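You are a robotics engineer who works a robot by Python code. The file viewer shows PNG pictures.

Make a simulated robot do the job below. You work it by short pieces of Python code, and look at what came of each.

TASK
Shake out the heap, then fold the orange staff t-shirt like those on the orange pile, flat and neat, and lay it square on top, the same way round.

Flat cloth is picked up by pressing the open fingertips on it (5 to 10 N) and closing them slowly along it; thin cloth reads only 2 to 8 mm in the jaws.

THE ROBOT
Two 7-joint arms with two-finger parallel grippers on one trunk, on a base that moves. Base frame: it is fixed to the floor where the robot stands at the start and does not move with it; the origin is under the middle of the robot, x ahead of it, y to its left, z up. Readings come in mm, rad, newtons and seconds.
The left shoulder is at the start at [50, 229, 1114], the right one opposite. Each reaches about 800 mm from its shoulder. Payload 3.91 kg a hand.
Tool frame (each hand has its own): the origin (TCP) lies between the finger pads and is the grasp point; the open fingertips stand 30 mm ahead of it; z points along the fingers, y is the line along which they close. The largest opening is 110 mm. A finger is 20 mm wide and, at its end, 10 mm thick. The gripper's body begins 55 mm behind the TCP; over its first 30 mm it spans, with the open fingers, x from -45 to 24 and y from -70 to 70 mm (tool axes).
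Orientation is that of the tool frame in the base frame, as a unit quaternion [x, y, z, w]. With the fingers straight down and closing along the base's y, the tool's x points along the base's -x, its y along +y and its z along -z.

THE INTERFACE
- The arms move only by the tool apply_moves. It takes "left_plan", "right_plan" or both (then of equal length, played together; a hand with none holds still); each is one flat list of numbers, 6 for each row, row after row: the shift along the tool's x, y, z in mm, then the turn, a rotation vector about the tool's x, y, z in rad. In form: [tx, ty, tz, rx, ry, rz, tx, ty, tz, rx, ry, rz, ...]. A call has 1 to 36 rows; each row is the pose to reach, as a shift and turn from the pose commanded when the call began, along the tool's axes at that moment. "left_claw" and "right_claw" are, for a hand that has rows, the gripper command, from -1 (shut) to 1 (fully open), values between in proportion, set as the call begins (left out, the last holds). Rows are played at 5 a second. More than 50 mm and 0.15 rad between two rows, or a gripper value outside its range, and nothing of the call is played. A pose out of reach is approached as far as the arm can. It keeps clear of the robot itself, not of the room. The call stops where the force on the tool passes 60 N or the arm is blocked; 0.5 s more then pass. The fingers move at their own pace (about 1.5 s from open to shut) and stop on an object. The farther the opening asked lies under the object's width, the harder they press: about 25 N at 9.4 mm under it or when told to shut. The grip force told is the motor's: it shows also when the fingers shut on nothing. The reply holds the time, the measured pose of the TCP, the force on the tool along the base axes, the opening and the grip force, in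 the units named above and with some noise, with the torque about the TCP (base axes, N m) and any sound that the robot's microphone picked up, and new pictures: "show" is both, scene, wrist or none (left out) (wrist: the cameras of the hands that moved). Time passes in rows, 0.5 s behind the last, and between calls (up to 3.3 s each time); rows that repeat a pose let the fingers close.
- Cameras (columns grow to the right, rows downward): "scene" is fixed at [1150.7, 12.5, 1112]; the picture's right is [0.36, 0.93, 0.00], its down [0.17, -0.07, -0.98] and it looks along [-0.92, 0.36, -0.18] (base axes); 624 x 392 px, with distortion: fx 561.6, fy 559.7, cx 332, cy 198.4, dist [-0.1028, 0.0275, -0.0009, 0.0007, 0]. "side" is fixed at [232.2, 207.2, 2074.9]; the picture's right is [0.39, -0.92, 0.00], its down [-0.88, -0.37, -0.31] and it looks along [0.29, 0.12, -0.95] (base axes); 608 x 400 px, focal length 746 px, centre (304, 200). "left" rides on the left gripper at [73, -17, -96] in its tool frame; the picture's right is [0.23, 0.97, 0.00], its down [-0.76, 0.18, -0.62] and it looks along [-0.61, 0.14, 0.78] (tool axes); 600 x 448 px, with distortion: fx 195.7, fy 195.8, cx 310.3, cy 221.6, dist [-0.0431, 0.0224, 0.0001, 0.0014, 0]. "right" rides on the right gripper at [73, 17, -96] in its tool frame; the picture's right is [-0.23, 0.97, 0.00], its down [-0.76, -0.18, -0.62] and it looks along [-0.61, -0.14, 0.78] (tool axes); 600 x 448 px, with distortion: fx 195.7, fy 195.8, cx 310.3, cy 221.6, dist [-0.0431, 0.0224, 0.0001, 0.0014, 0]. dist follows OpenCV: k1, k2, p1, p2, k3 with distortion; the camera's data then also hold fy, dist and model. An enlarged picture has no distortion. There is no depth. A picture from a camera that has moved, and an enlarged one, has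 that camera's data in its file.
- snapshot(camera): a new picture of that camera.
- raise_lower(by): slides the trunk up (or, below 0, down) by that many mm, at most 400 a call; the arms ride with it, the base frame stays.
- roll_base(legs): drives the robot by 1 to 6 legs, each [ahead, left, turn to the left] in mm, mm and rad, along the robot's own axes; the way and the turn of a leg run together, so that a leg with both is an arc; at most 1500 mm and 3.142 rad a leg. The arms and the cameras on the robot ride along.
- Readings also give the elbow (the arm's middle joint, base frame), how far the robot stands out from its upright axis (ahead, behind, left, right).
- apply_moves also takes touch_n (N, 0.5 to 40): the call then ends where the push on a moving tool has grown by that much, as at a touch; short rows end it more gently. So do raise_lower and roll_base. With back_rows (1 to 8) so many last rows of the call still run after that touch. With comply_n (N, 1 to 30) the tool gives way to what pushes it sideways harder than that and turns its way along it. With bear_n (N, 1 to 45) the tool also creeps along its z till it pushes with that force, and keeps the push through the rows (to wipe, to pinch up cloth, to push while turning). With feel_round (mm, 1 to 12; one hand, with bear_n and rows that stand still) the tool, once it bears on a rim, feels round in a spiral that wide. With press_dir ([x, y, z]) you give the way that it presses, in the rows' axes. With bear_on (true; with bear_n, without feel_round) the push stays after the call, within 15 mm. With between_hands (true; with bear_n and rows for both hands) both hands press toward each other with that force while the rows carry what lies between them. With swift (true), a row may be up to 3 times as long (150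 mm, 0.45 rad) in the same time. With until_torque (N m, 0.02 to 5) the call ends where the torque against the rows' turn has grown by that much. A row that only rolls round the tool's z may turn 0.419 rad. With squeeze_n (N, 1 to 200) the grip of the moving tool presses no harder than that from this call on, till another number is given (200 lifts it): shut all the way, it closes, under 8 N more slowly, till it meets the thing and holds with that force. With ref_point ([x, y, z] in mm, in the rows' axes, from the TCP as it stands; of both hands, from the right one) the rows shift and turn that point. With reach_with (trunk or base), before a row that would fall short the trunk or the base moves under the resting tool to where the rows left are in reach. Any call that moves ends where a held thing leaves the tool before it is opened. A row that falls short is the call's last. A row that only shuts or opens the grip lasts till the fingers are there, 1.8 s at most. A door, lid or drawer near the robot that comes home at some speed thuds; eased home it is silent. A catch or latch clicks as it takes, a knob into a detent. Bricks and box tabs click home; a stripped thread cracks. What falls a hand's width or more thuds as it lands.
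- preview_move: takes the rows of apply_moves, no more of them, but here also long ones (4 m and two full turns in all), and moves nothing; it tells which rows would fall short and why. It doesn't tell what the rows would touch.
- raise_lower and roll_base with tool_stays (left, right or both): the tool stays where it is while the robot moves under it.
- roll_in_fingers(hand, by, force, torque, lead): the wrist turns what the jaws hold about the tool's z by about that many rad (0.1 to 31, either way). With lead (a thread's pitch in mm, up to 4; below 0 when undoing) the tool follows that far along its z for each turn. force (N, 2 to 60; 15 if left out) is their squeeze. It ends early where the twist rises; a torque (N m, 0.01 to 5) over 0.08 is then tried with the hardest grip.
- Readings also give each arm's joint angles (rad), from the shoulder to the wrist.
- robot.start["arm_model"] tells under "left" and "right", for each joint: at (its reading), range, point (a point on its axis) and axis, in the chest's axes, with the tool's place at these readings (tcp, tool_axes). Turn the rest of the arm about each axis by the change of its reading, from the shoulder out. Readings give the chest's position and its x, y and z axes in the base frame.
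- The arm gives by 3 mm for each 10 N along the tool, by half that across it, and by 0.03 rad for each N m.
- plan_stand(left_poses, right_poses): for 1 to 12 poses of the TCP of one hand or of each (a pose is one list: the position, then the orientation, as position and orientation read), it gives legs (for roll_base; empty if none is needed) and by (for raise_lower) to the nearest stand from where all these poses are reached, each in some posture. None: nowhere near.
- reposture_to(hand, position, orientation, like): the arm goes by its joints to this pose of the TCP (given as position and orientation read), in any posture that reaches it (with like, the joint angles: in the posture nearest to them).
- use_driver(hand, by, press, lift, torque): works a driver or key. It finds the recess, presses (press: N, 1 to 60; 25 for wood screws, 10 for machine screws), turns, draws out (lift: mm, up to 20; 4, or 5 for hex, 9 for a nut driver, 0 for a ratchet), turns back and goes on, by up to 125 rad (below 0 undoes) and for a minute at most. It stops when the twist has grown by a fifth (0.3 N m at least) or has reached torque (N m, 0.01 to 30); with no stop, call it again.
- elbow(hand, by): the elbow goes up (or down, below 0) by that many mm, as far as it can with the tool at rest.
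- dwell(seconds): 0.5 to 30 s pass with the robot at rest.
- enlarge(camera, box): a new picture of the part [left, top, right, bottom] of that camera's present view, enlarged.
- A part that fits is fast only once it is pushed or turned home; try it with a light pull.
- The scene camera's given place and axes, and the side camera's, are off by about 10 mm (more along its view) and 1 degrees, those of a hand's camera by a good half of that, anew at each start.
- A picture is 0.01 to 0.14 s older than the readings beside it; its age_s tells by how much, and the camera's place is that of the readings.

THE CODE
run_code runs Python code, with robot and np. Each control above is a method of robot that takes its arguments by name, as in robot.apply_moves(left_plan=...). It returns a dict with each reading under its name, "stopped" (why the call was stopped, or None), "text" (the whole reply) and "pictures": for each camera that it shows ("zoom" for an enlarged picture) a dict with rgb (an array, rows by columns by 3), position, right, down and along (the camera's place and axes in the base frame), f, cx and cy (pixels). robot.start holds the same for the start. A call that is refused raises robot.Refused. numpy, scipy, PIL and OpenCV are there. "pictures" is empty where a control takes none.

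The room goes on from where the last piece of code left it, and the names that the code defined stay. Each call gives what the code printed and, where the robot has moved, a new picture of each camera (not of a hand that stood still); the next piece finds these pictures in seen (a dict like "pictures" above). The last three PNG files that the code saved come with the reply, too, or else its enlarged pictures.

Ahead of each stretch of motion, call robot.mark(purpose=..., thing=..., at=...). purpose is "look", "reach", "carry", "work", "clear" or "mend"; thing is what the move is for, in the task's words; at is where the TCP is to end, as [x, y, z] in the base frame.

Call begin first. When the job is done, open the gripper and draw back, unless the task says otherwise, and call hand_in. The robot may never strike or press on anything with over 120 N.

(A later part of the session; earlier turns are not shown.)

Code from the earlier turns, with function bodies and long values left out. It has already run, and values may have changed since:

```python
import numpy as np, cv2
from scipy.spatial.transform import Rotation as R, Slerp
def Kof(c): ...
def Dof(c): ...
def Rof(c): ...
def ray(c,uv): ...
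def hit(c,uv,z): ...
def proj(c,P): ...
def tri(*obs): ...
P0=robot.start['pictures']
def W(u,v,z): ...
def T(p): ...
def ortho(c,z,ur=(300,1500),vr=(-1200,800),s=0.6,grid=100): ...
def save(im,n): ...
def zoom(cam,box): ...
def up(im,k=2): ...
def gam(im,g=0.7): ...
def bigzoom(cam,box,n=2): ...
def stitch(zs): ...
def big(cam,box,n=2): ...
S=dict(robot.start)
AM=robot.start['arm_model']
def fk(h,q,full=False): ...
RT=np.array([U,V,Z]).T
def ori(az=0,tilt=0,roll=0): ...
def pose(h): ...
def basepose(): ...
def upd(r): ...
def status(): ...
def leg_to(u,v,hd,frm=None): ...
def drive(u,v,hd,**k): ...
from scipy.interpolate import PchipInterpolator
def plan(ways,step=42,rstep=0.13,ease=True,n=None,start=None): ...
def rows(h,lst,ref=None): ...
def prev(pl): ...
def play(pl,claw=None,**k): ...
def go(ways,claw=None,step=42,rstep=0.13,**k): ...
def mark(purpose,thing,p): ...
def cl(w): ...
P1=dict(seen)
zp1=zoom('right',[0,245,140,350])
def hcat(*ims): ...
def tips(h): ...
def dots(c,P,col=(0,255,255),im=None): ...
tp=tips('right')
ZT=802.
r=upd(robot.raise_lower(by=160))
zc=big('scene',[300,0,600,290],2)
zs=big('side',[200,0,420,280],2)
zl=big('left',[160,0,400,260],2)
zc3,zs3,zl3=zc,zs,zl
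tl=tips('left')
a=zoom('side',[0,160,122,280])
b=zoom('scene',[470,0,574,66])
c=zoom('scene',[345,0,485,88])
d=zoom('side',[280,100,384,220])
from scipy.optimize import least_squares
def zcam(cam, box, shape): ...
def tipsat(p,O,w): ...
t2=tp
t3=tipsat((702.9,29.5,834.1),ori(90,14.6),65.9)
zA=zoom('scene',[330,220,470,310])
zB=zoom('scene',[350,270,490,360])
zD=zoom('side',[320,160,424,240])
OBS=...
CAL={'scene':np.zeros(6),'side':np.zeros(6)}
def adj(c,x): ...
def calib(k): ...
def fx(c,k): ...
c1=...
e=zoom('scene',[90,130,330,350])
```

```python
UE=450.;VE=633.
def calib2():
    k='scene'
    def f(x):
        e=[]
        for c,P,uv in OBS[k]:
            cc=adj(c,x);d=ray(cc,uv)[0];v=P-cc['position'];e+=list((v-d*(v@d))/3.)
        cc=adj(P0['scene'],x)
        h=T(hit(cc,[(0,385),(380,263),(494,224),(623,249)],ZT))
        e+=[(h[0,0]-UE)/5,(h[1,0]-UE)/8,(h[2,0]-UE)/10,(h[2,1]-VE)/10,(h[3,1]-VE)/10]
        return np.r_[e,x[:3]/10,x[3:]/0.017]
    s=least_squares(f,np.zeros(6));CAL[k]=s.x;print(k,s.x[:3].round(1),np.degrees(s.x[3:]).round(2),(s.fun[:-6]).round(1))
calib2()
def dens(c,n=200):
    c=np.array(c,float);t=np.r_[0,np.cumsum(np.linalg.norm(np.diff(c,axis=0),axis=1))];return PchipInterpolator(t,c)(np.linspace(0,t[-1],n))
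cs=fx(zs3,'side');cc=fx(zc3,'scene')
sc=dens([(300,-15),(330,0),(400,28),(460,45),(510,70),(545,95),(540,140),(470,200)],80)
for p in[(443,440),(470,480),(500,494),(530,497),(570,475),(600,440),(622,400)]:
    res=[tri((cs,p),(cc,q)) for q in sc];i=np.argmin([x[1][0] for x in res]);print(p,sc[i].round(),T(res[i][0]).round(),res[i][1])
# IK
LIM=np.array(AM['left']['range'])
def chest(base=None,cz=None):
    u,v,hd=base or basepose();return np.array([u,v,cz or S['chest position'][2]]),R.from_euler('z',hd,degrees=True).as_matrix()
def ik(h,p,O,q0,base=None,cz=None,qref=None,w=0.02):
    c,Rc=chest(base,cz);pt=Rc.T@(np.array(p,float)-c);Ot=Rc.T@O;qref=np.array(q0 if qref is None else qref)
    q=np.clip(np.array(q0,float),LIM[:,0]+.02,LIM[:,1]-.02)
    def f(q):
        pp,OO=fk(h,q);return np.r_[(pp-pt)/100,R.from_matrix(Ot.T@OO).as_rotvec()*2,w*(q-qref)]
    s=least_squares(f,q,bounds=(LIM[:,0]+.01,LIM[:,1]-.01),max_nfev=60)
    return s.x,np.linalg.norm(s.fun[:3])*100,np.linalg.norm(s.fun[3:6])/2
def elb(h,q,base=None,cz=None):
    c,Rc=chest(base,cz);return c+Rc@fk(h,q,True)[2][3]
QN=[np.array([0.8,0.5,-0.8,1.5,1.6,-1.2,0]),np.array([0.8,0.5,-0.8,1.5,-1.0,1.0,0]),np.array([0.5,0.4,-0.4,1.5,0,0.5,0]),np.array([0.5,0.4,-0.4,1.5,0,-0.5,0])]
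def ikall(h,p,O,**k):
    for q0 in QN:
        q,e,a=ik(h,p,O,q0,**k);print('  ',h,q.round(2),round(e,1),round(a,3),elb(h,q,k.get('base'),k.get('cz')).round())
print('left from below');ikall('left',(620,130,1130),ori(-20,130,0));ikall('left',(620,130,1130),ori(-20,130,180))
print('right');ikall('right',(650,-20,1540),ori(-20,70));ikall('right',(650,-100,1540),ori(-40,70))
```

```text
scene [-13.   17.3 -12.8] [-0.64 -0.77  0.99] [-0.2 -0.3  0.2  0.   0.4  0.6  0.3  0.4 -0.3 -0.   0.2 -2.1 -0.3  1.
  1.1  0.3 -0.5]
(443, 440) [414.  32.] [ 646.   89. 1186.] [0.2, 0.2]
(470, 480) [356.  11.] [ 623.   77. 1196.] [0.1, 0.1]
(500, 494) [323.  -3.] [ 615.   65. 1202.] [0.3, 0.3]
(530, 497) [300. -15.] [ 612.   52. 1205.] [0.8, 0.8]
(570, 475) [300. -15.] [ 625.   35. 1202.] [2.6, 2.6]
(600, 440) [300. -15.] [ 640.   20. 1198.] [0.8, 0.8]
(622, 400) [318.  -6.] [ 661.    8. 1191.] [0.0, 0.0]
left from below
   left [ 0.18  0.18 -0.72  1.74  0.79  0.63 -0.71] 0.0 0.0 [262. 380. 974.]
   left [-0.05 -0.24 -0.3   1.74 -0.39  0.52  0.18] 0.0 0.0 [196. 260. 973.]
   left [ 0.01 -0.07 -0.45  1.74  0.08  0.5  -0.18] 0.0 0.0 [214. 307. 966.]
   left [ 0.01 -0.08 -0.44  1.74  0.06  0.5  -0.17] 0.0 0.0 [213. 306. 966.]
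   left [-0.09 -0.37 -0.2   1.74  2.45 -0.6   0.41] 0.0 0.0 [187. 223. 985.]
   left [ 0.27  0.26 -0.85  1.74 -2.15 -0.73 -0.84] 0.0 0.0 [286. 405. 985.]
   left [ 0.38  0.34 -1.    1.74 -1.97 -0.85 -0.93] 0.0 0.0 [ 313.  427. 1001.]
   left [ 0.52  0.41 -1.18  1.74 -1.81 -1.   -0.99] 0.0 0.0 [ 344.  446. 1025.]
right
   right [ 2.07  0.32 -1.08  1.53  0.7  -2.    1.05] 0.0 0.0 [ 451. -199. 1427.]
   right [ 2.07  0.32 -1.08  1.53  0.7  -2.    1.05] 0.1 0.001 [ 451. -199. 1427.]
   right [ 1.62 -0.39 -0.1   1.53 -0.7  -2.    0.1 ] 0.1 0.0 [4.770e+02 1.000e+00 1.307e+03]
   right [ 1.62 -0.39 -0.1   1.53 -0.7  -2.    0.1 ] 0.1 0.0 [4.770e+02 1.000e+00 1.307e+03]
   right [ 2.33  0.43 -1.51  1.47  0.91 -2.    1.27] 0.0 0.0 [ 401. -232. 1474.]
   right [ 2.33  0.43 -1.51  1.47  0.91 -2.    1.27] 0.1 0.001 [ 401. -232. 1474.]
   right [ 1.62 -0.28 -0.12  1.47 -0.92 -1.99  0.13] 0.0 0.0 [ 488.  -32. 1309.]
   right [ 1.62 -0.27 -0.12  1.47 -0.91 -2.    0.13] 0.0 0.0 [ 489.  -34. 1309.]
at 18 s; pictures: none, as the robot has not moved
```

```python
def simpath(h,lst,q0,base=None,cz=None,every=3,show=True,qn=None):
    q=np.array(q0,float);worst=0;out=[]
    for i,(p,O) in enumerate(lst):
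        mid=LIM.mean(1);half=(LIM[:,1]-LIM[:,0])/2;x=(q-mid)/half
        qr=q-0.25*np.sign(x)*np.abs(x)**6
        q,e,a=ik(h,p,O,q,base=base,cz=cz,qref=qr);worst=max(worst,e+100*a);out.append(q)
        if show and(i%every==0 or i==len(lst)-1):print('   ',np.round(p),q.round(2),round(e,1),round(a,2),elb(h,q,base,cz).round())
    return q,worst
st={'left':(np.array([590,110,1050.]),ori(-10,148,180))}
pl=plan({'left':[((675,95,1160),ori(-10,148,180)),((600,280,1300),ori(-75,140,60)),((640,310,1500),ori(-70,100,0)),((700,310,1300),ori(-70,70,0)),((500,310,860),ori(-80,50,0))]},start=st)['left']
for q0 in([0.2,0.3,-0.8,1.9,1.1,0.9,2.2],[0.2,0.3,-0.8,1.9,-2,-0.9,-0.9]):
    print(q0);simpath('left',pl,q0,every=4)
print('right');pl=plan({'right':[((670,110,1550),ori(-5,82))]});print(prev(pl));simpath('right',pl['right'],S['right_joint angles'])
```

```text
[0.2, 0.3, -0.8, 1.9, 1.1, 0.9, 2.2]
    [ 603.  107. 1066.] [ 0.39  0.08 -1.04  1.19  0.75  1.38  2.42] 0.0 0.0 [320. 347. 991.]
    [ 675.   96. 1173.] [ 0.59  0.08 -0.99  1.32  0.95  1.09  2.44] 0.0 0.0 [ 376.  348. 1023.]
    [ 666.  113. 1206.] [ 0.62  0.27 -1.03  1.62  1.23  0.87  2.72] 0.0 0.0 [ 379.  405. 1034.]
    [ 650.  147. 1226.] [ 0.72  0.53 -1.12  1.9   1.57  0.78  2.99] 5.6 0.06 [ 383.  480. 1072.]
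    [ 632.  188. 1240.] [ 0.19  0.03 -0.19  1.96  2.12 -0.46  2.59] 0.0 0.0 [270. 345. 973.]
    [ 614.  230. 1255.] [ 0.24  0.31 -0.19  1.96  2.51 -0.55  2.94] 0.0 0.0 [282. 430. 991.]
    [ 603.  265. 1277.] [ 0.27  0.39 -0.23  1.89  2.85 -0.71  2.99] 18.8 0.19 [ 290.  451. 1001.]
    [ 601.  286. 1321.] [ 0.23  0.19 -0.23  2.01  2.85 -0.51  2.99] 60.1 0.62 [283. 394. 982.]
    [ 616.  302. 1431.] [ 0.6  -0.39 -0.28  2.41  2.85  0.98  2.99] 85.1 0.93 [ 368.  215. 1049.]
    [ 640.  310. 1500.] [ 2.64 -0.19  2.43  1.6   2.11  2.    1.33] 0.1 0.0 [ 355.  294. 1535.]
    [ 692.  310. 1362.] [ 2.39 -0.19  2.38  1.48  1.87  1.88  1.13] 0.0 0.0 [ 413.  293. 1488.]
    [ 691.  310. 1197.] [ 2.13 -0.22  2.4   1.54  1.79  1.76  0.81] 0.0 0.0 [ 459.  284. 1424.]
    [ 638.  310. 1041.] [ 1.86 -0.24  2.44  1.64  1.81  1.67  0.46] 0.0 0.0 [ 488.  278. 1347.]
    [543. 310. 905.] [ 1.57 -0.26  2.48  1.73  1.93  1.58  0.11] 0.0 0.0 [ 496.  272. 1258.]
    [500. 310. 860.] [ 1.44 -0.26  2.49  1.75  2.    1.56 -0.01] 0.0 0.0 [ 491.  270. 1220.]
[0.2, 0.3, -0.8, 1.9, -2, -0.9, -0.9]
    [ 603.  107. 1066.] [ 0.39  0.09 -1.05  1.19 -2.38 -1.38 -0.73] 0.0 0.0 [321. 348. 991.]
    [ 675.   96. 1173.] [ 0.63  0.11 -1.05  1.32 -2.12 -1.13 -0.73] 0.0 0.0 [ 383.  354. 1029.]
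    [ 666.  113. 1206.] [ 0.66  0.29 -1.08  1.62 -1.87 -0.91 -0.44] 0.0 0.0 [ 386.  411. 1041.]
    [ 650.  147. 1226.] [ 0.71  0.52 -1.1   1.84 -1.72 -0.77  0.01] 0.0 0.0 [ 380.  478. 1069.]
    [ 632.  188. 1240.] [ 0.8   0.77 -1.17  1.96 -1.79 -0.72  0.72] 0.0 0.0 [ 367.  542. 1116.]
    [ 614.  230. 1255.] [ 0.95  0.97 -1.31  1.96 -2.   -0.83  1.54] 0.0 0.0 [ 352.  583. 1167.]
    [ 603.  265. 1277.] [ 1.1   1.05 -1.42  1.9  -2.15 -1.02  2.24] 0.0 0.0 [ 346.  598. 1199.]
    [ 601.  286. 1321.] [ 1.28  1.14 -1.51  1.93 -2.11 -1.    2.8 ] 0.0 0.0 [ 335.  612. 1233.]
    [ 616.  302. 1431.] [ 2.04  1.25 -1.91  2.11 -1.57 -0.53  2.99] 18.7 0.2 [ 299.  627. 1320.]
    [ 640.  310. 1500.] [ 1.46  0.99 -0.76  1.6  -0.62  0.79  2.44] 0.0 0.0 [ 375.  590. 1269.]
    [ 692.  310. 1362.] [ 1.47  0.98 -1.    1.48 -0.76  1.01  2.34] 0.0 0.0 [ 380.  586. 1266.]
    [ 691.  310. 1197.] [ 1.28  1.02 -1.15  1.54 -0.84  0.97  2.13] 0.0 0.0 [ 366.  593. 1230.]
    [ 638.  310. 1041.] [ 1.02  1.08 -1.26  1.64 -0.88  0.82  1.89] 0.0 0.0 [ 335.  603. 1194.]
    [543. 310. 905.] [ 0.75  1.12 -1.37  1.73 -0.95  0.61  1.68] 0.0 0.0 [ 299.  610. 1166.]
    [500. 310. 860.] [ 0.64  1.13 -1.41  1.75 -0.98  0.52  1.6 ] 0.0 0.0 [ 286.  610. 1155.]
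right
every row is in reach
    [ 626.   70. 1616.] [ 2.11  0.36 -0.9   1.02  1.93 -1.37 -0.16] 0.0 0.0 [ 440. -213. 1436.]
    [ 639.   81. 1597.] [ 2.12  0.44 -1.04  1.34  1.59 -1.18  0.29] 0.0 0.0 [ 432. -236. 1434.]
    [ 651.   93. 1578.] [ 2.19  0.41 -1.19  1.5   1.2  -1.22  0.77] 0.0 0.0 [ 427. -225. 1449.]
    [ 664.  104. 1559.] [ 2.24  0.26 -1.35  1.5   0.91 -1.44  1.13] 0.0 0.0 [ 428. -182. 1467.]
    [ 670.  110. 1550.] [ 2.27  0.17 -1.42  1.43  0.82 -1.56  1.26] 0.0 0.0 [ 428. -151. 1474.]
at 18 s; pictures: scene, side
```

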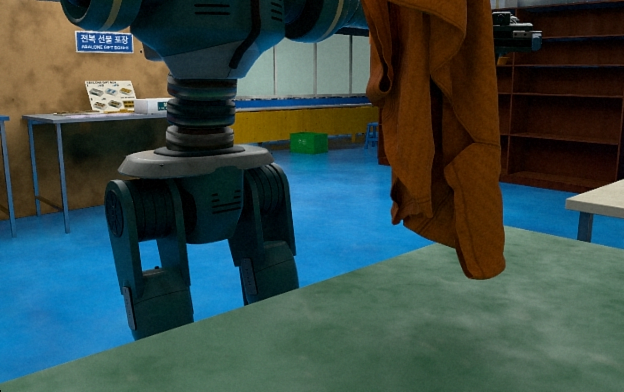

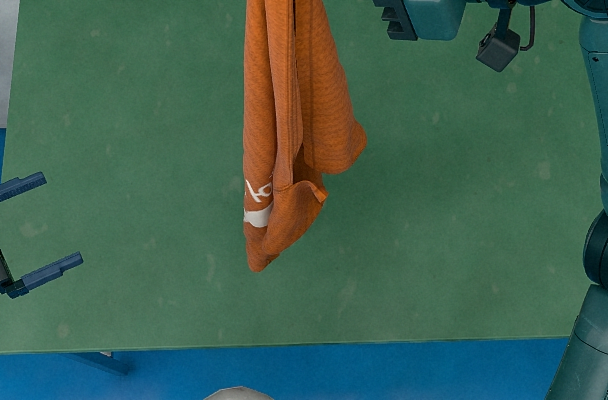

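```python
pl=plan({'left':[((675,95,1160),ori(-10,148,180)),((600,280,1300),ori(-60,140,300)),((640,310,1500),ori(-70,100,0)),((700,310,1300),ori(-70,70,0)),((500,310,860),ori(-80,50,0))]},start=st)['left']
for q0 in([0.2,0.3,-0.8,1.9,1.1,0.9,2.2],[0.2,0.3,-0.8,1.9,-2,-0.9,-0.9]):
    print(q0);simpath('left',pl,q0,every=3)
mark('work','turn the t-shirt so that its free hem corner faces the left hand',(670,110,1545))
r=go({'right':[((670,110,1545),ori(-5,78))]},rstep=0.11);status()
```

```text
[0.2, 0.3, -0.8, 1.9, 1.1, 0.9, 2.2]
    [ 604.  106. 1065.] [ 0.39  0.08 -1.04  1.18  0.75  1.38  2.42] 0.0 0.0 [321. 345. 991.]
    [ 675.   95. 1162.] [ 0.59  0.04 -0.97  1.22  0.87  1.17  2.36] 0.0 0.0 [ 376.  336. 1023.]
    [ 661.  127. 1208.] [ 0.61  0.21 -0.94  1.44  0.82  1.04  2.04] 0.0 0.0 [ 378.  386. 1029.]
    [ 632.  192. 1240.] [ 0.56  0.47 -0.86  1.7   0.77  0.91  1.81] 0.0 0.0 [ 354.  467. 1041.]
    [ 607.  256. 1271.] [ 0.51  0.75 -0.73  1.9   0.73  0.81  1.64] 0.0 0.0 [ 321.  540. 1075.]
    [ 601.  285. 1317.] [ 0.57  0.94 -0.64  1.98  0.67  0.68  1.55] 0.0 0.0 [ 310.  583. 1122.]
    [ 609.  299. 1400.] [ 0.96  1.11 -0.75  1.92  0.44  0.57  1.75] 0.0 0.0 [ 324.  611. 1201.]
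    [ 626.  308. 1478.] [ 1.51  1.13 -1.04  1.73 -0.01  0.61  2.12] 0.0 0.0 [ 340.  612. 1275.]
    [ 651.  310. 1485.] [ 1.81  1.07 -1.25  1.54 -0.36  0.8   2.26] 0.0 0.0 [ 353.  601. 1319.]
    [ 691.  310. 1366.] [ 1.74  1.04 -1.4   1.49 -0.5   0.91  2.18] 0.0 0.0 [ 365.  595. 1308.]
    [ 697.  310. 1241.] [ 1.62  1.04 -1.51  1.52 -0.59  0.9   2.06] 0.0 0.0 [ 367.  596. 1284.]
    [ 671.  310. 1119.] [ 1.43  1.07 -1.58  1.59 -0.63  0.81  1.87] 0.0 0.0 [ 357.  601. 1250.]
    [ 618.  310. 1006.] [ 1.22  1.11 -1.64  1.67 -0.69  0.68  1.7 ] 0.0 0.0 [ 340.  607. 1219.]
    [543. 310. 905.] [ 1.    1.13 -1.69  1.73 -0.75  0.52  1.54] 0.0 0.0 [ 318.  610. 1191.]
    [500. 310. 860.] [ 0.88  1.13 -1.71  1.75 -0.77  0.44  1.46] 0.0 0.0 [ 307.  610. 1176.]
[0.2, 0.3, -0.8, 1.9, -2, -0.9, -0.9]
    [ 604.  106. 1065.] [ 0.4   0.08 -1.05  1.18 -2.38 -1.38 -0.73] 0.0 0.0 [322. 346. 991.]
    [ 675.   95. 1162.] [ 0.62  0.06 -1.03  1.22 -2.21 -1.19 -0.81] 0.0 0.0 [ 382.  341. 1028.]
    [ 661.  127. 1208.] [ 0.66  0.24 -1.03  1.44 -2.23 -1.09 -1.15] 0.0 0.0 [ 389.  396. 1040.]
    [ 632.  192. 1240.] [ 0.66  0.54 -1.    1.71 -2.23 -0.99 -1.42] 0.0 0.0 [ 369.  483. 1062.]
    [ 607.  256. 1271.] [ 0.65  0.84 -0.94  1.9  -2.23 -0.91 -1.63] 0.0 0.0 [ 335.  559. 1108.]
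    [ 601.  285. 1317.] [ 0.76  1.05 -0.9   1.98 -2.26 -0.78 -1.76] 0.0 0.0 [ 318.  600. 1161.]
    [ 609.  299. 1400.] [ 1.15  1.18 -0.99  1.92 -2.51 -0.62 -1.55] 0.0 0.0 [ 320.  619. 1229.]
    [ 626.  308. 1478.] [ 1.82  1.18 -1.44  1.73 -2.85 -0.63 -1.26] 0.0 0.0 [ 325.  617. 1310.]
    [ 651.  310. 1485.] [ 2.44  1.03 -2.14  1.54 -2.85 -0.79 -1.33] 0.0 0.0 [ 314.  595. 1400.]
    [ 691.  310. 1366.] [ 2.42  0.9  -2.42  1.49 -2.85 -0.87 -1.49] 0.0 0.0 [ 340.  572. 1416.]
    [ 697.  310. 1241.] [ 2.29  0.83 -2.56  1.52 -2.85 -0.82 -1.69] 0.6 0.01 [ 367.  560. 1404.]
    [ 671.  310. 1119.] [ 2.06  0.86 -2.56  1.58 -2.85 -0.73 -1.93] 2.9 0.03 [ 386.  567. 1358.]
    [ 618.  310. 1006.] [ 1.84  0.9  -2.56  1.66 -2.85 -0.59 -2.18] 3.2 0.03 [ 392.  574. 1312.]
    [543. 310. 905.] [ 1.62  0.93 -2.56  1.73 -2.83 -0.43 -2.42] 0.0 0.0 [ 388.  580. 1266.]
    [500. 310. 860.] [ 1.45  0.95 -2.51  1.75 -2.79 -0.36 -2.59] 0.0 0.0 [ 380.  584. 1236.]
left [ 565.2  427.5 1167.6] z [ 0.47 -0.87 -0.17] y [ 0.88  0.48 -0.01] F [-0.8 -0.8 -0.2] w 109.9 gf 0.0 q [ 2.39  1.73 -2.55  1.91  2.86 -0.81 -1.56] elb [ 183.  649. 1237.]
right [ 669.2  109.7 1545.7] z [ 0.97 -0.08 -0.21] y [0.09 1.   0.  ] F [ 0.   0.1 -1.4] w 4.1 gf 25.2 q [ 2.32  0.17 -1.48  1.42  0.96 -1.54  1.27] elb [ 417. -151. 1487.]
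base [142.5 109.6  -0. ] chest z 1275.0 stopped None t 21.5
at 22 s; pictures: scene, right, side
```

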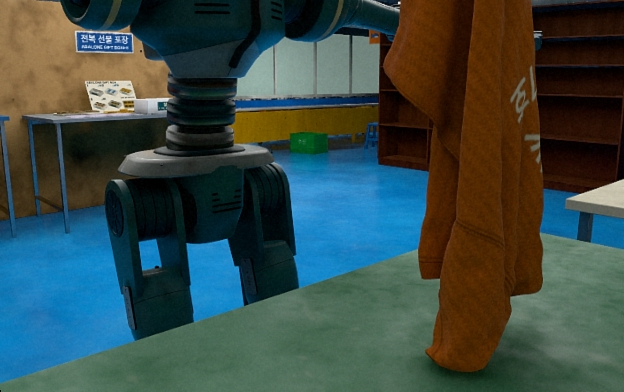

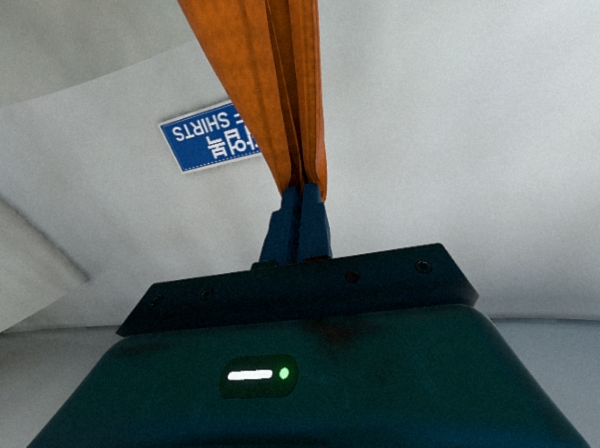

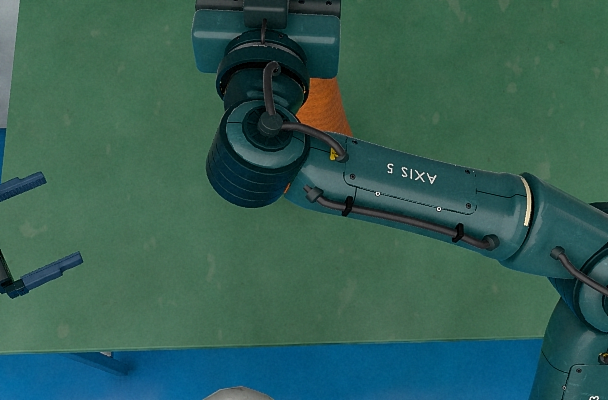

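```python
zc=zoom('scene',[350,0,590,150]);zs=zoom('side',[150,0,400,200]);zl=zoom('left',[200,0,440,180])
save(up(gam(zc['rgb'],0.55)),'a.png');save(up(gam(zs['rgb'],0.8)),'b.png');save(up(gam(zl['rgb'][::-1,::-1].copy(),0.8)),'c.png')
```

```text
at 23 s; pictures: a.png, b.png, c.png
```

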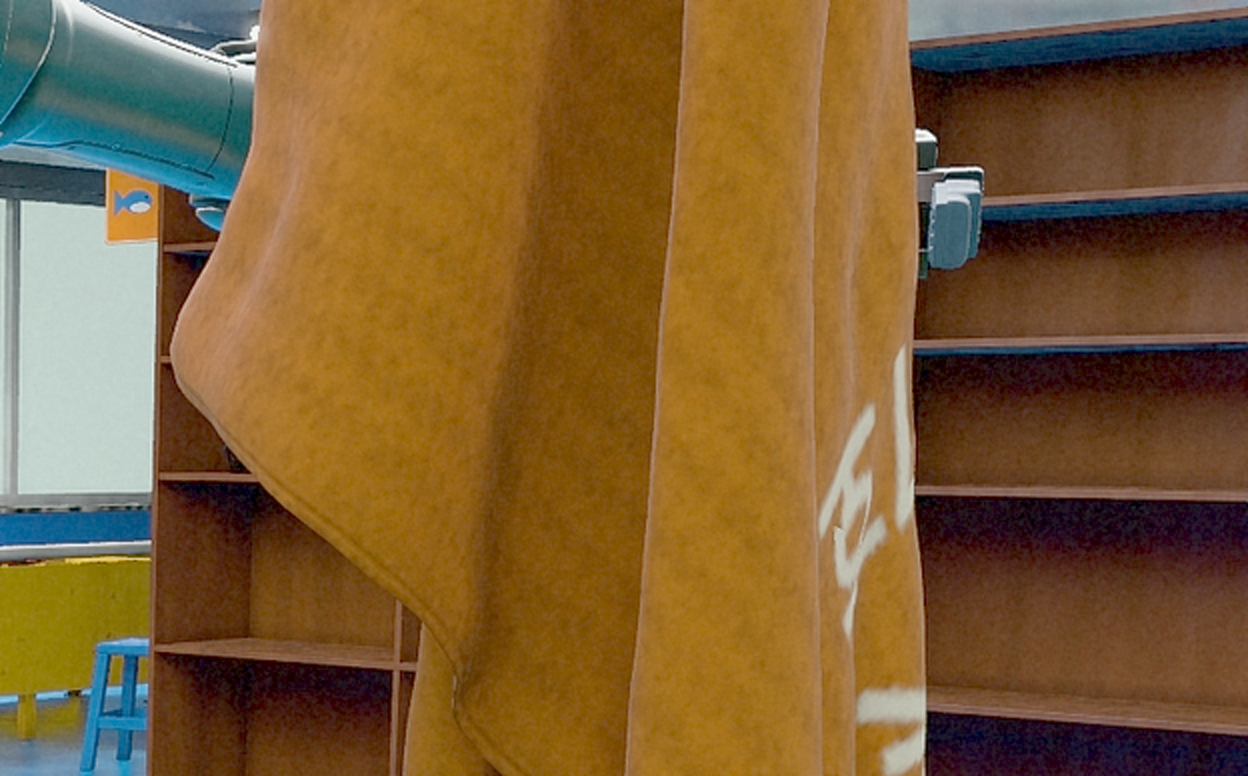

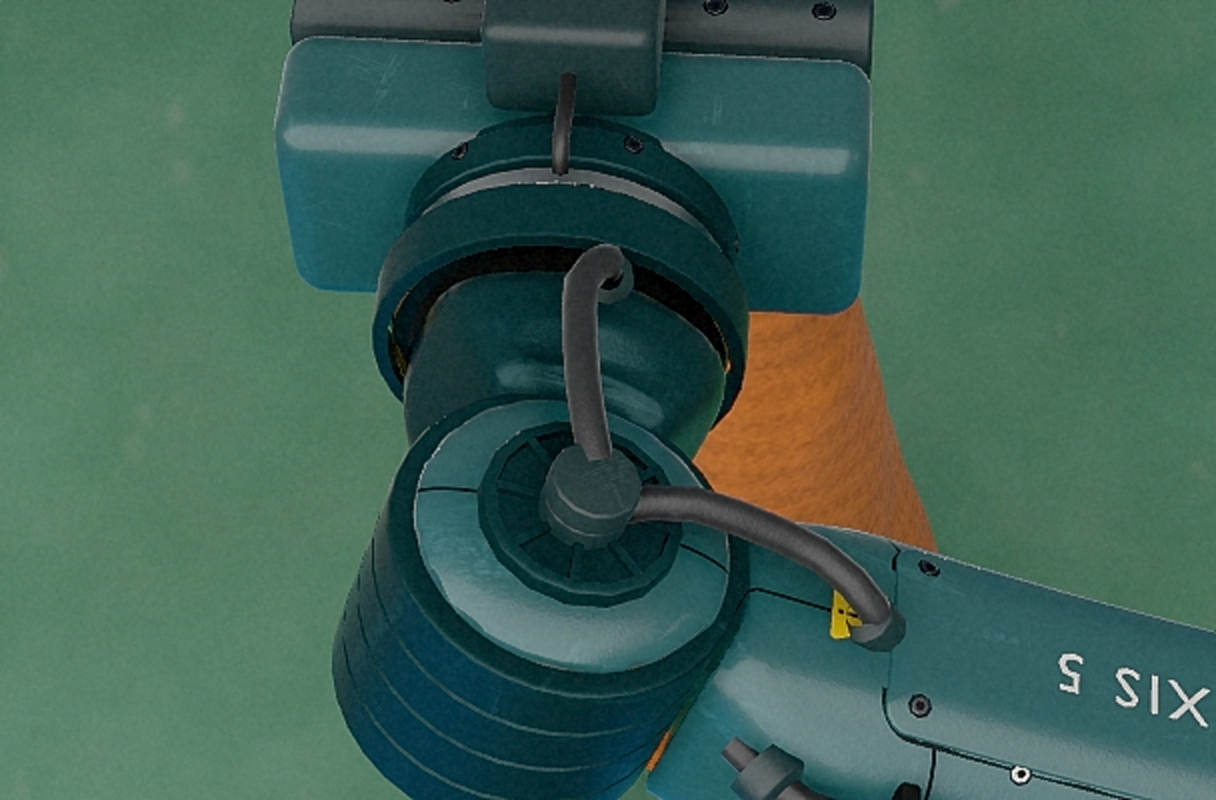

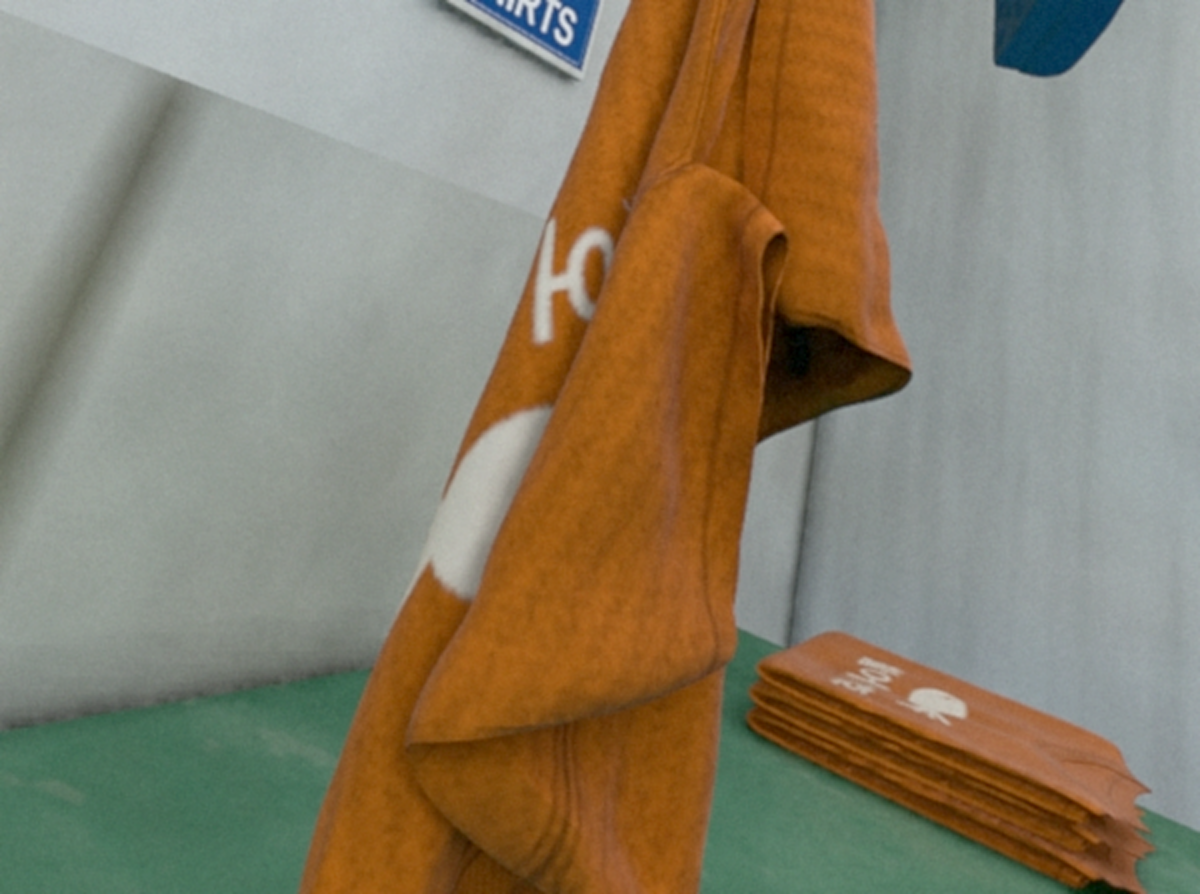

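```python
def unflip(c,x,y,k=2): H,Wd=c['rgb'].shape[:2];return (Wd-1-(x-0.5)/k,H-1-(y-0.5)/k)
zc4=fx(zc,'scene');zl4=zl
sc=dens([(225,210),(185,300),(172,345),(185,390),(260,480),(350,555),(420,610),(462,670)],100)/2
for p in[(910,372),(880,395),(800,425),(850,340),(785,315)]:
    res=[tri((zl4,unflip(zl4,*p)),(zc4,q)) for q in sc];i=np.argmin([x[1][0] for x in res]);print(p,sc[i].round()*2,T(res[i][0]).round(),res[i][1])
for p in[(785,315),(760,310),(765,200),(785,235),(735,660),(700,165)]:
    d=ray(zl4,unflip(zl4,*p))[0];o=zl4['position']
    print(p,[T(o+d*((v-T(o)[1])/T(d)[1])).round().tolist() for v in(110,150)])
zp2=zoom('left',[200,0,300,75]);save(hcat(zp2['rgb'],zp1['rgb']),'a.png')
print(prev(plan({'left':[((590,130,1060),ori(-10,145,180))]})))
print(ik('left',(585,135,1050),ori(-12,143,180),[0.39,0.2,-1.0,1.3,0.8,1.3,2.3]))
```

```text
(910, 372) [174. 360.] [ 647.   35. 1119.] [0.2, 0.2]
(880, 395) [198. 414.] [ 662.   24. 1108.] [0.1, 0.1]
(800, 425) [304. 520.] [ 705.    6. 1086.] [0.0, 0.0]
(850, 340) [184. 302.] [ 695.  -20. 1128.] [0.0, 0.0]
(785, 315) [220. 220.] [ 765.  -96. 1134.] [0.1, 0.1]
(785, 315) [[675.0, 110.0, 1127.0], [658.0, 150.0, 1125.0]]
(760, 310) [[686.0, 110.0, 1126.0], [668.0, 150.0, 1125.0]]
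(765, 200) [[692.0, 110.0, 1168.0], [673.0, 150.0, 1163.0]]
(785, 235) [[681.0, 110.0, 1156.0], [663.0, 150.0, 1152.0]]
(735, 660) [[675.0, 110.0, 1018.0], [657.0, 150.0, 1027.0]]
(700, 165) [[727.0, 110.0, 1178.0], [704.0, 150.0, 1172.0]]
left hand would fall short: row 1, 2, 3, 4, 5, 6, 7, 8, 9, 10, 11, 12, 13, 14, 15, 16, 17, 18, 19, 20, 21, 22, 23 (row 1: joint 3, 5 at its end (1 is at the shoulder); short by 7.0 mm and 0.052 rad; another posture of the arm reaches the last pose; with reach_with the robot looks for a place from which the rows are in reach)
(array([ 0.31768341,  0.21097867, -1.06517052,  1.33988514,  0.81783467,
        1.32013308,  2.40742897]), np.float64(0.0010829070521324096), np.float64(1.1119208858078296e-05))
at 23 s; pictures: scene, side, a.png
```

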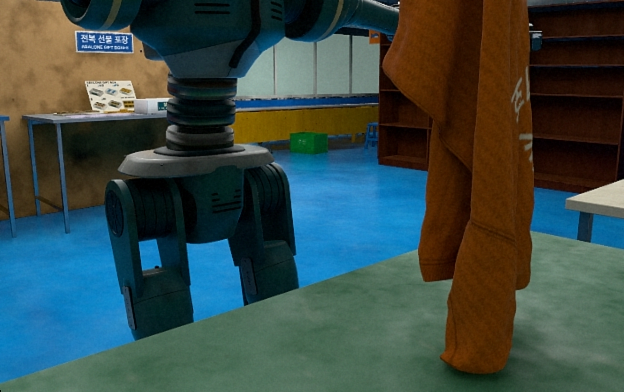

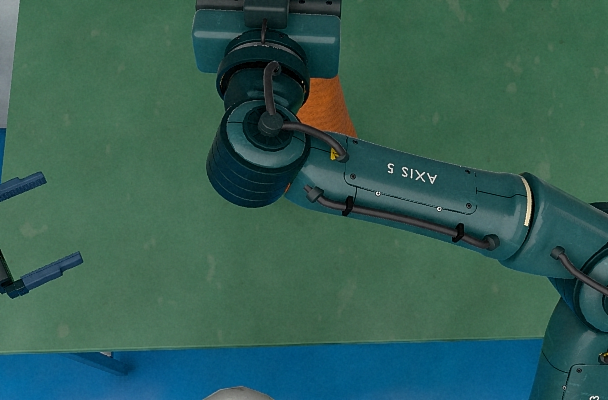

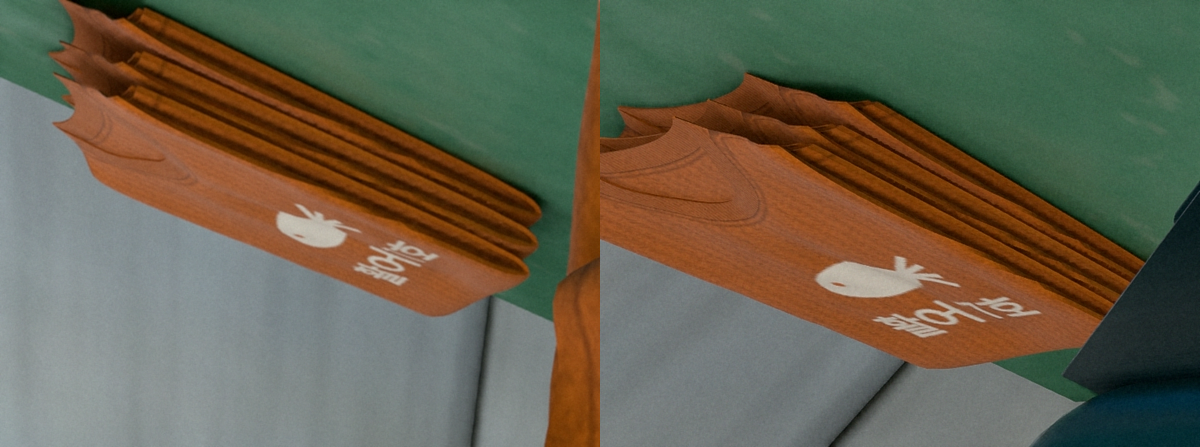

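```python
pg=np.array([585,105,1025.]);Og=ori(0,140,180)
qg,e,a_=ik('left',pg,Og,[0.39,0.2,-1.0,1.3,0.8,1.3,2.3]);print(qg.round(2),e,elb('left',qg).round())
q0=np.array(S['left_joint angles']);c,Rc=chest()
for t in np.linspace(0,1,9):
    q=q0+(qg-q0)*t;p,O=fk('left',q);print((c+Rc@p).round(),elb('left',q).round())
def repost(h,p,O,like=None):
    k={} if like is None else {'like':[float(x) for x in like]}
    return upd(robot.reposture_to(hand=h,position=[float(x) for x in RT@np.array(p,float)],orientation=[float(x) for x in R.from_matrix(RT@O).as_quat()],**k))
```

```text
[ 0.28  0.02 -1.02  1.15  0.81  1.41  2.24] 0.005929741358845946 [290. 329. 980.]
[ 562.  426. 1168.] [ 180.  647. 1237.]
[ 630.  457. 1127.] [ 228.  647. 1280.]
[ 699.  449. 1107.] [ 291.  633. 1293.]
[ 756.  389. 1094.] [ 353.  605. 1272.]
[ 780.  296. 1080.] [ 400.  564. 1221.]
[ 764.  204. 1070.] [ 418.  513. 1152.]
[ 721.  141. 1062.] [ 404.  455. 1079.]
[ 660.  111. 1049.] [ 358.  393. 1017.]
[ 585.  105. 1025.] [290. 329. 980.]
at 23 s; pictures: none, as the robot has not moved
```

```python
for pg,Og,qq in[((520,260,1050),ori(-10,130,190),[0.1,0.4,-0.8,1.7,0.8,1.0,2.1]),((520,200,1050),ori(-10,130,180),[0.1,0.3,-0.8,1.7,0.8,1.0,2.1]),((540,280,1080),ori(-25,120,200),[0.1,0.4,-0.8,1.7,0.8,1.0,2.1])]:
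    qg,e,a_=ik('left',pg,Og,qq);print(pg,qg.round(2),round(e,1),elb('left',qg).round())
    print([ (c+Rc@fk('left',q0+(qg-q0)*t)[0]).round().astype(int).tolist() for t in np.linspace(0,1,9)])
```

```text
(520, 260, 1050) [-0.11  0.58 -0.79  1.86  0.88  1.09  2.22] 0.0 [ 178.  496. 1008.]
[[562, 426, 1168], [597, 435, 1117], [630, 419, 1080], [655, 372, 1052], [661, 307, 1036], [645, 247, 1034], [615, 216, 1044], [575, 223, 1053], [520, 260, 1050]]
(520, 200, 1050) [-0.05  0.43 -0.88  1.81  0.85  1.07  2.29] 0.0 [190. 453. 986.]
[[562, 426, 1168], [599, 432, 1116], [634, 411, 1076], [658, 355, 1045], [660, 277, 1025], [640, 205, 1024], [607, 164, 1038], [569, 166, 1051], [520, 200, 1050]]
(540, 280, 1080) [-0.09  0.83 -0.71  2.05  1.02  0.81  2.23] 0.0 [ 188.  560. 1057.]
[[562, 426, 1168], [586, 430, 1122], [609, 416, 1088], [626, 380, 1062], [632, 329, 1047], [624, 280, 1045], [605, 250, 1055], [578, 251, 1070], [540, 280, 1080]]
at 23 s; pictures: none, as the robot has not moved
```

```python
mark('reach','the second hem corner of the t-shirt',(670,105,1125))
r=repost('left',pg,Og,qg);status()
r=go({'left':[((560,170,1040),ori(-10,132,188)),((595,105,1035),ori(0,140,180))]},claw={'left':cl(45)});status()
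zl=zoom('left',[200,90,420,255]);save(up(gam(zl['rgb'],0.7)),'a.png')
zc=zoom('scene',[300,20,540,170]);save(up(gam(zc['rgb'],0.55)),'b.png')
```

```text
Traceback (most recent call last):
  File "code23", line 3, in <module>
    r=repost('left',pg,Og,qg);status()
  File "code21", line 9, in repost
    return upd(robot.reposture_to(hand=h,position=[float(x) for x in RT@np.array(p,float)],orientation=[float(x) for x in R.from_matrix(RT@O).as_quat()],**k))
               ~~~~~~~~~~~~~~~~~~^^^^^^^^^^^^^^^^^^^^^^^^^^^^^^^^^^^^^^^^^^^^^^^^^^^^^^^^^^^^^^^^^^^^^^^^^^^^^^^^^^^^^^^^^^^^^^^^^^^^^^^^^^^^^^^^^^^^^^^^^^^^
Refused: it found no way there; nothing moved
at 23 s; pictures: scene, side
```

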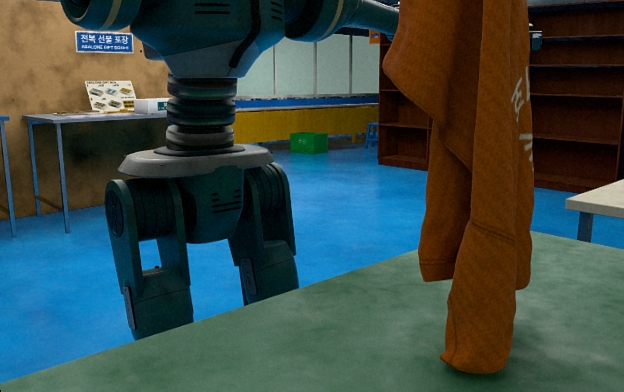

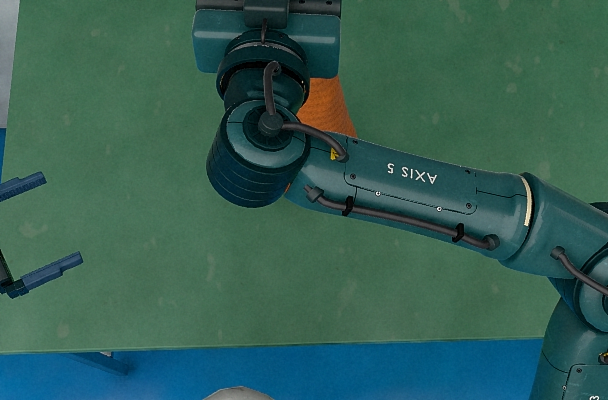

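```python
cands=[((520,260,1050),ori(-10,130,190),[0.1,0.4,-0.8,1.7,0.8,1.0,2.1]),
       ((540,290,1050),ori(-25,110,200),[0.1,0.6,-0.8,1.9,0.8,0.8,2.1]),
       ((560,300,1060),ori(-40,100,220),[0.2,0.8,-0.8,1.9,0.8,0.5,1.8]),
       ((570,320,1080),ori(-50,95,260),[0.4,0.9,-0.9,1.9,0.8,0.3,1.0])]
for pg,Og,qq in cands:
    qg,e,a_=ik('left',pg,Og,qq);path=np.array([c+Rc@fk('left',q0+(qg-q0)*t)[0] for t in np.linspace(0,1,9)])
    print(pg,qg.round(2),path.round().astype(int).tolist())
    try:
        r=repost('left',pg,Og,qg);status();break
    except robot.Refused as ex: print('refused',ex)
```

```text
(520, 260, 1050) [-0.11  0.58 -0.79  1.86  0.88  1.09  2.22] [[562, 426, 1168], [597, 435, 1117], [630, 419, 1080], [655, 372, 1052], [661, 307, 1036], [645, 247, 1034], [615, 216, 1044], [575, 223, 1053], [520, 260, 1050]]
refused it found no way there; nothing moved
(540, 290, 1050) [-0.16  0.88 -0.67  2.07  1.13  0.69  2.17] [[562, 426, 1168], [582, 428, 1122], [600, 414, 1085], [615, 381, 1055], [619, 333, 1035], [611, 288, 1028], [595, 260, 1032], [572, 260, 1042], [540, 290, 1050]]
refused it found no way there; nothing moved
(560, 300, 1060) [ 0.07  1.15 -0.78  2.08  1.08  0.52  2.2 ] [[562, 426, 1168], [578, 435, 1124], [593, 435, 1091], [608, 421, 1067], [617, 393, 1050], [618, 359, 1041], [608, 326, 1041], [588, 305, 1049], [560, 300, 1060]]
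left [ 560.3  299.9 1060.1] z [ 0.76 -0.63  0.17] y [-0.41 -0.66 -0.63] F [-0.7 -1.  -0.8] w 109.9 gf 0.2 q [ 0.06  1.15 -0.78  2.09  1.1   0.52  2.16] elb [ 219.  619. 1136.]
right [ 669.4  109.9 1545.6] z [ 0.97 -0.08 -0.21] y [0.08 1.   0.  ] F [ 0.1 -0.  -1.4] w 4.1 gf 25.4 q [ 2.33  0.17 -1.48  1.41  0.96 -1.53  1.27] elb [ 416. -150. 1487.]
base [142.6 109.7  -0. ] chest z 1274.1 stopped None t 28.0
at 28 s; pictures: scene, left, side
```

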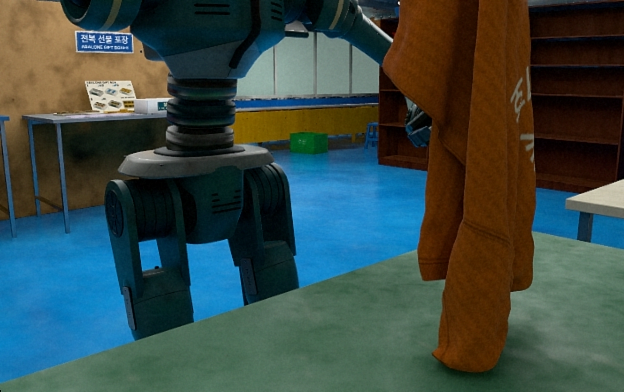

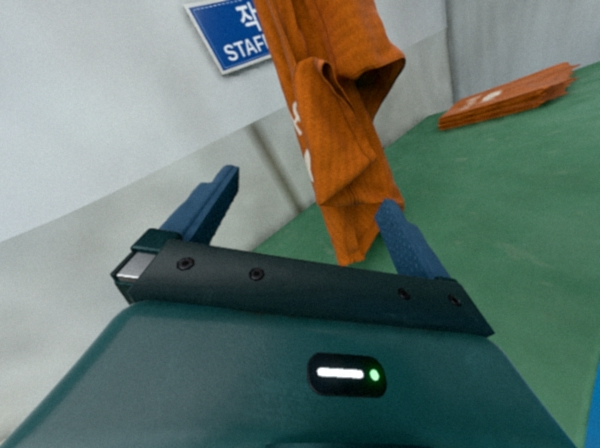

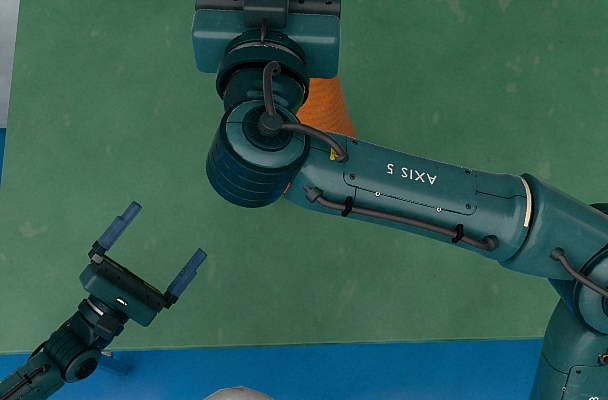

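```python
zl5=zoom('left',[260,10,420,130]);zp3=zoom('left',[425,40,585,160])
pl=plan({'left':[((565,180,1060),ori(-15,120,195)),((590,100,1060),ori(0,130,180))]});t=prev(pl);print(t)
if 'every row' in t:
    r=play(pl,claw={'left':cl(45)});status()
    zl=zoom('left',[200,60,420,225]);save(up(gam(zl['rgb'],0.7)),'a.png')
    zc=zoom('scene',[300,20,540,170]);save(up(gam(zc['rgb'],0.55)),'b.png')
    save(hcat(gam(zl5['rgb']),zp3['rgb']),'c.png')
```

```text
every row is in reach
left [ 589.2   99.7 1060.6] z [ 0.76 -0.    0.64] y [ 0. -1. -0.] F [-0.6 -0.1 -1.1] w 44.8 gf 0.0 q [ 0.19  0.04 -0.96  1.45  0.93  1.14  2.05] elb [265. 339. 971.]
right [ 669.2  110.1 1545.7] z [ 0.97 -0.08 -0.21] y [0.08 1.   0.  ] F [ 0.1 -0.2 -1.3] w 4.1 gf 24.9 q [ 2.33  0.17 -1.48  1.41  0.96 -1.53  1.27] elb [ 416. -150. 1488.]
base [142.5 109.8  -0. ] chest z 1274.1 stopped None t 30.3
at 30 s; pictures: scene, left, side, a.png, b.png, c.png
```

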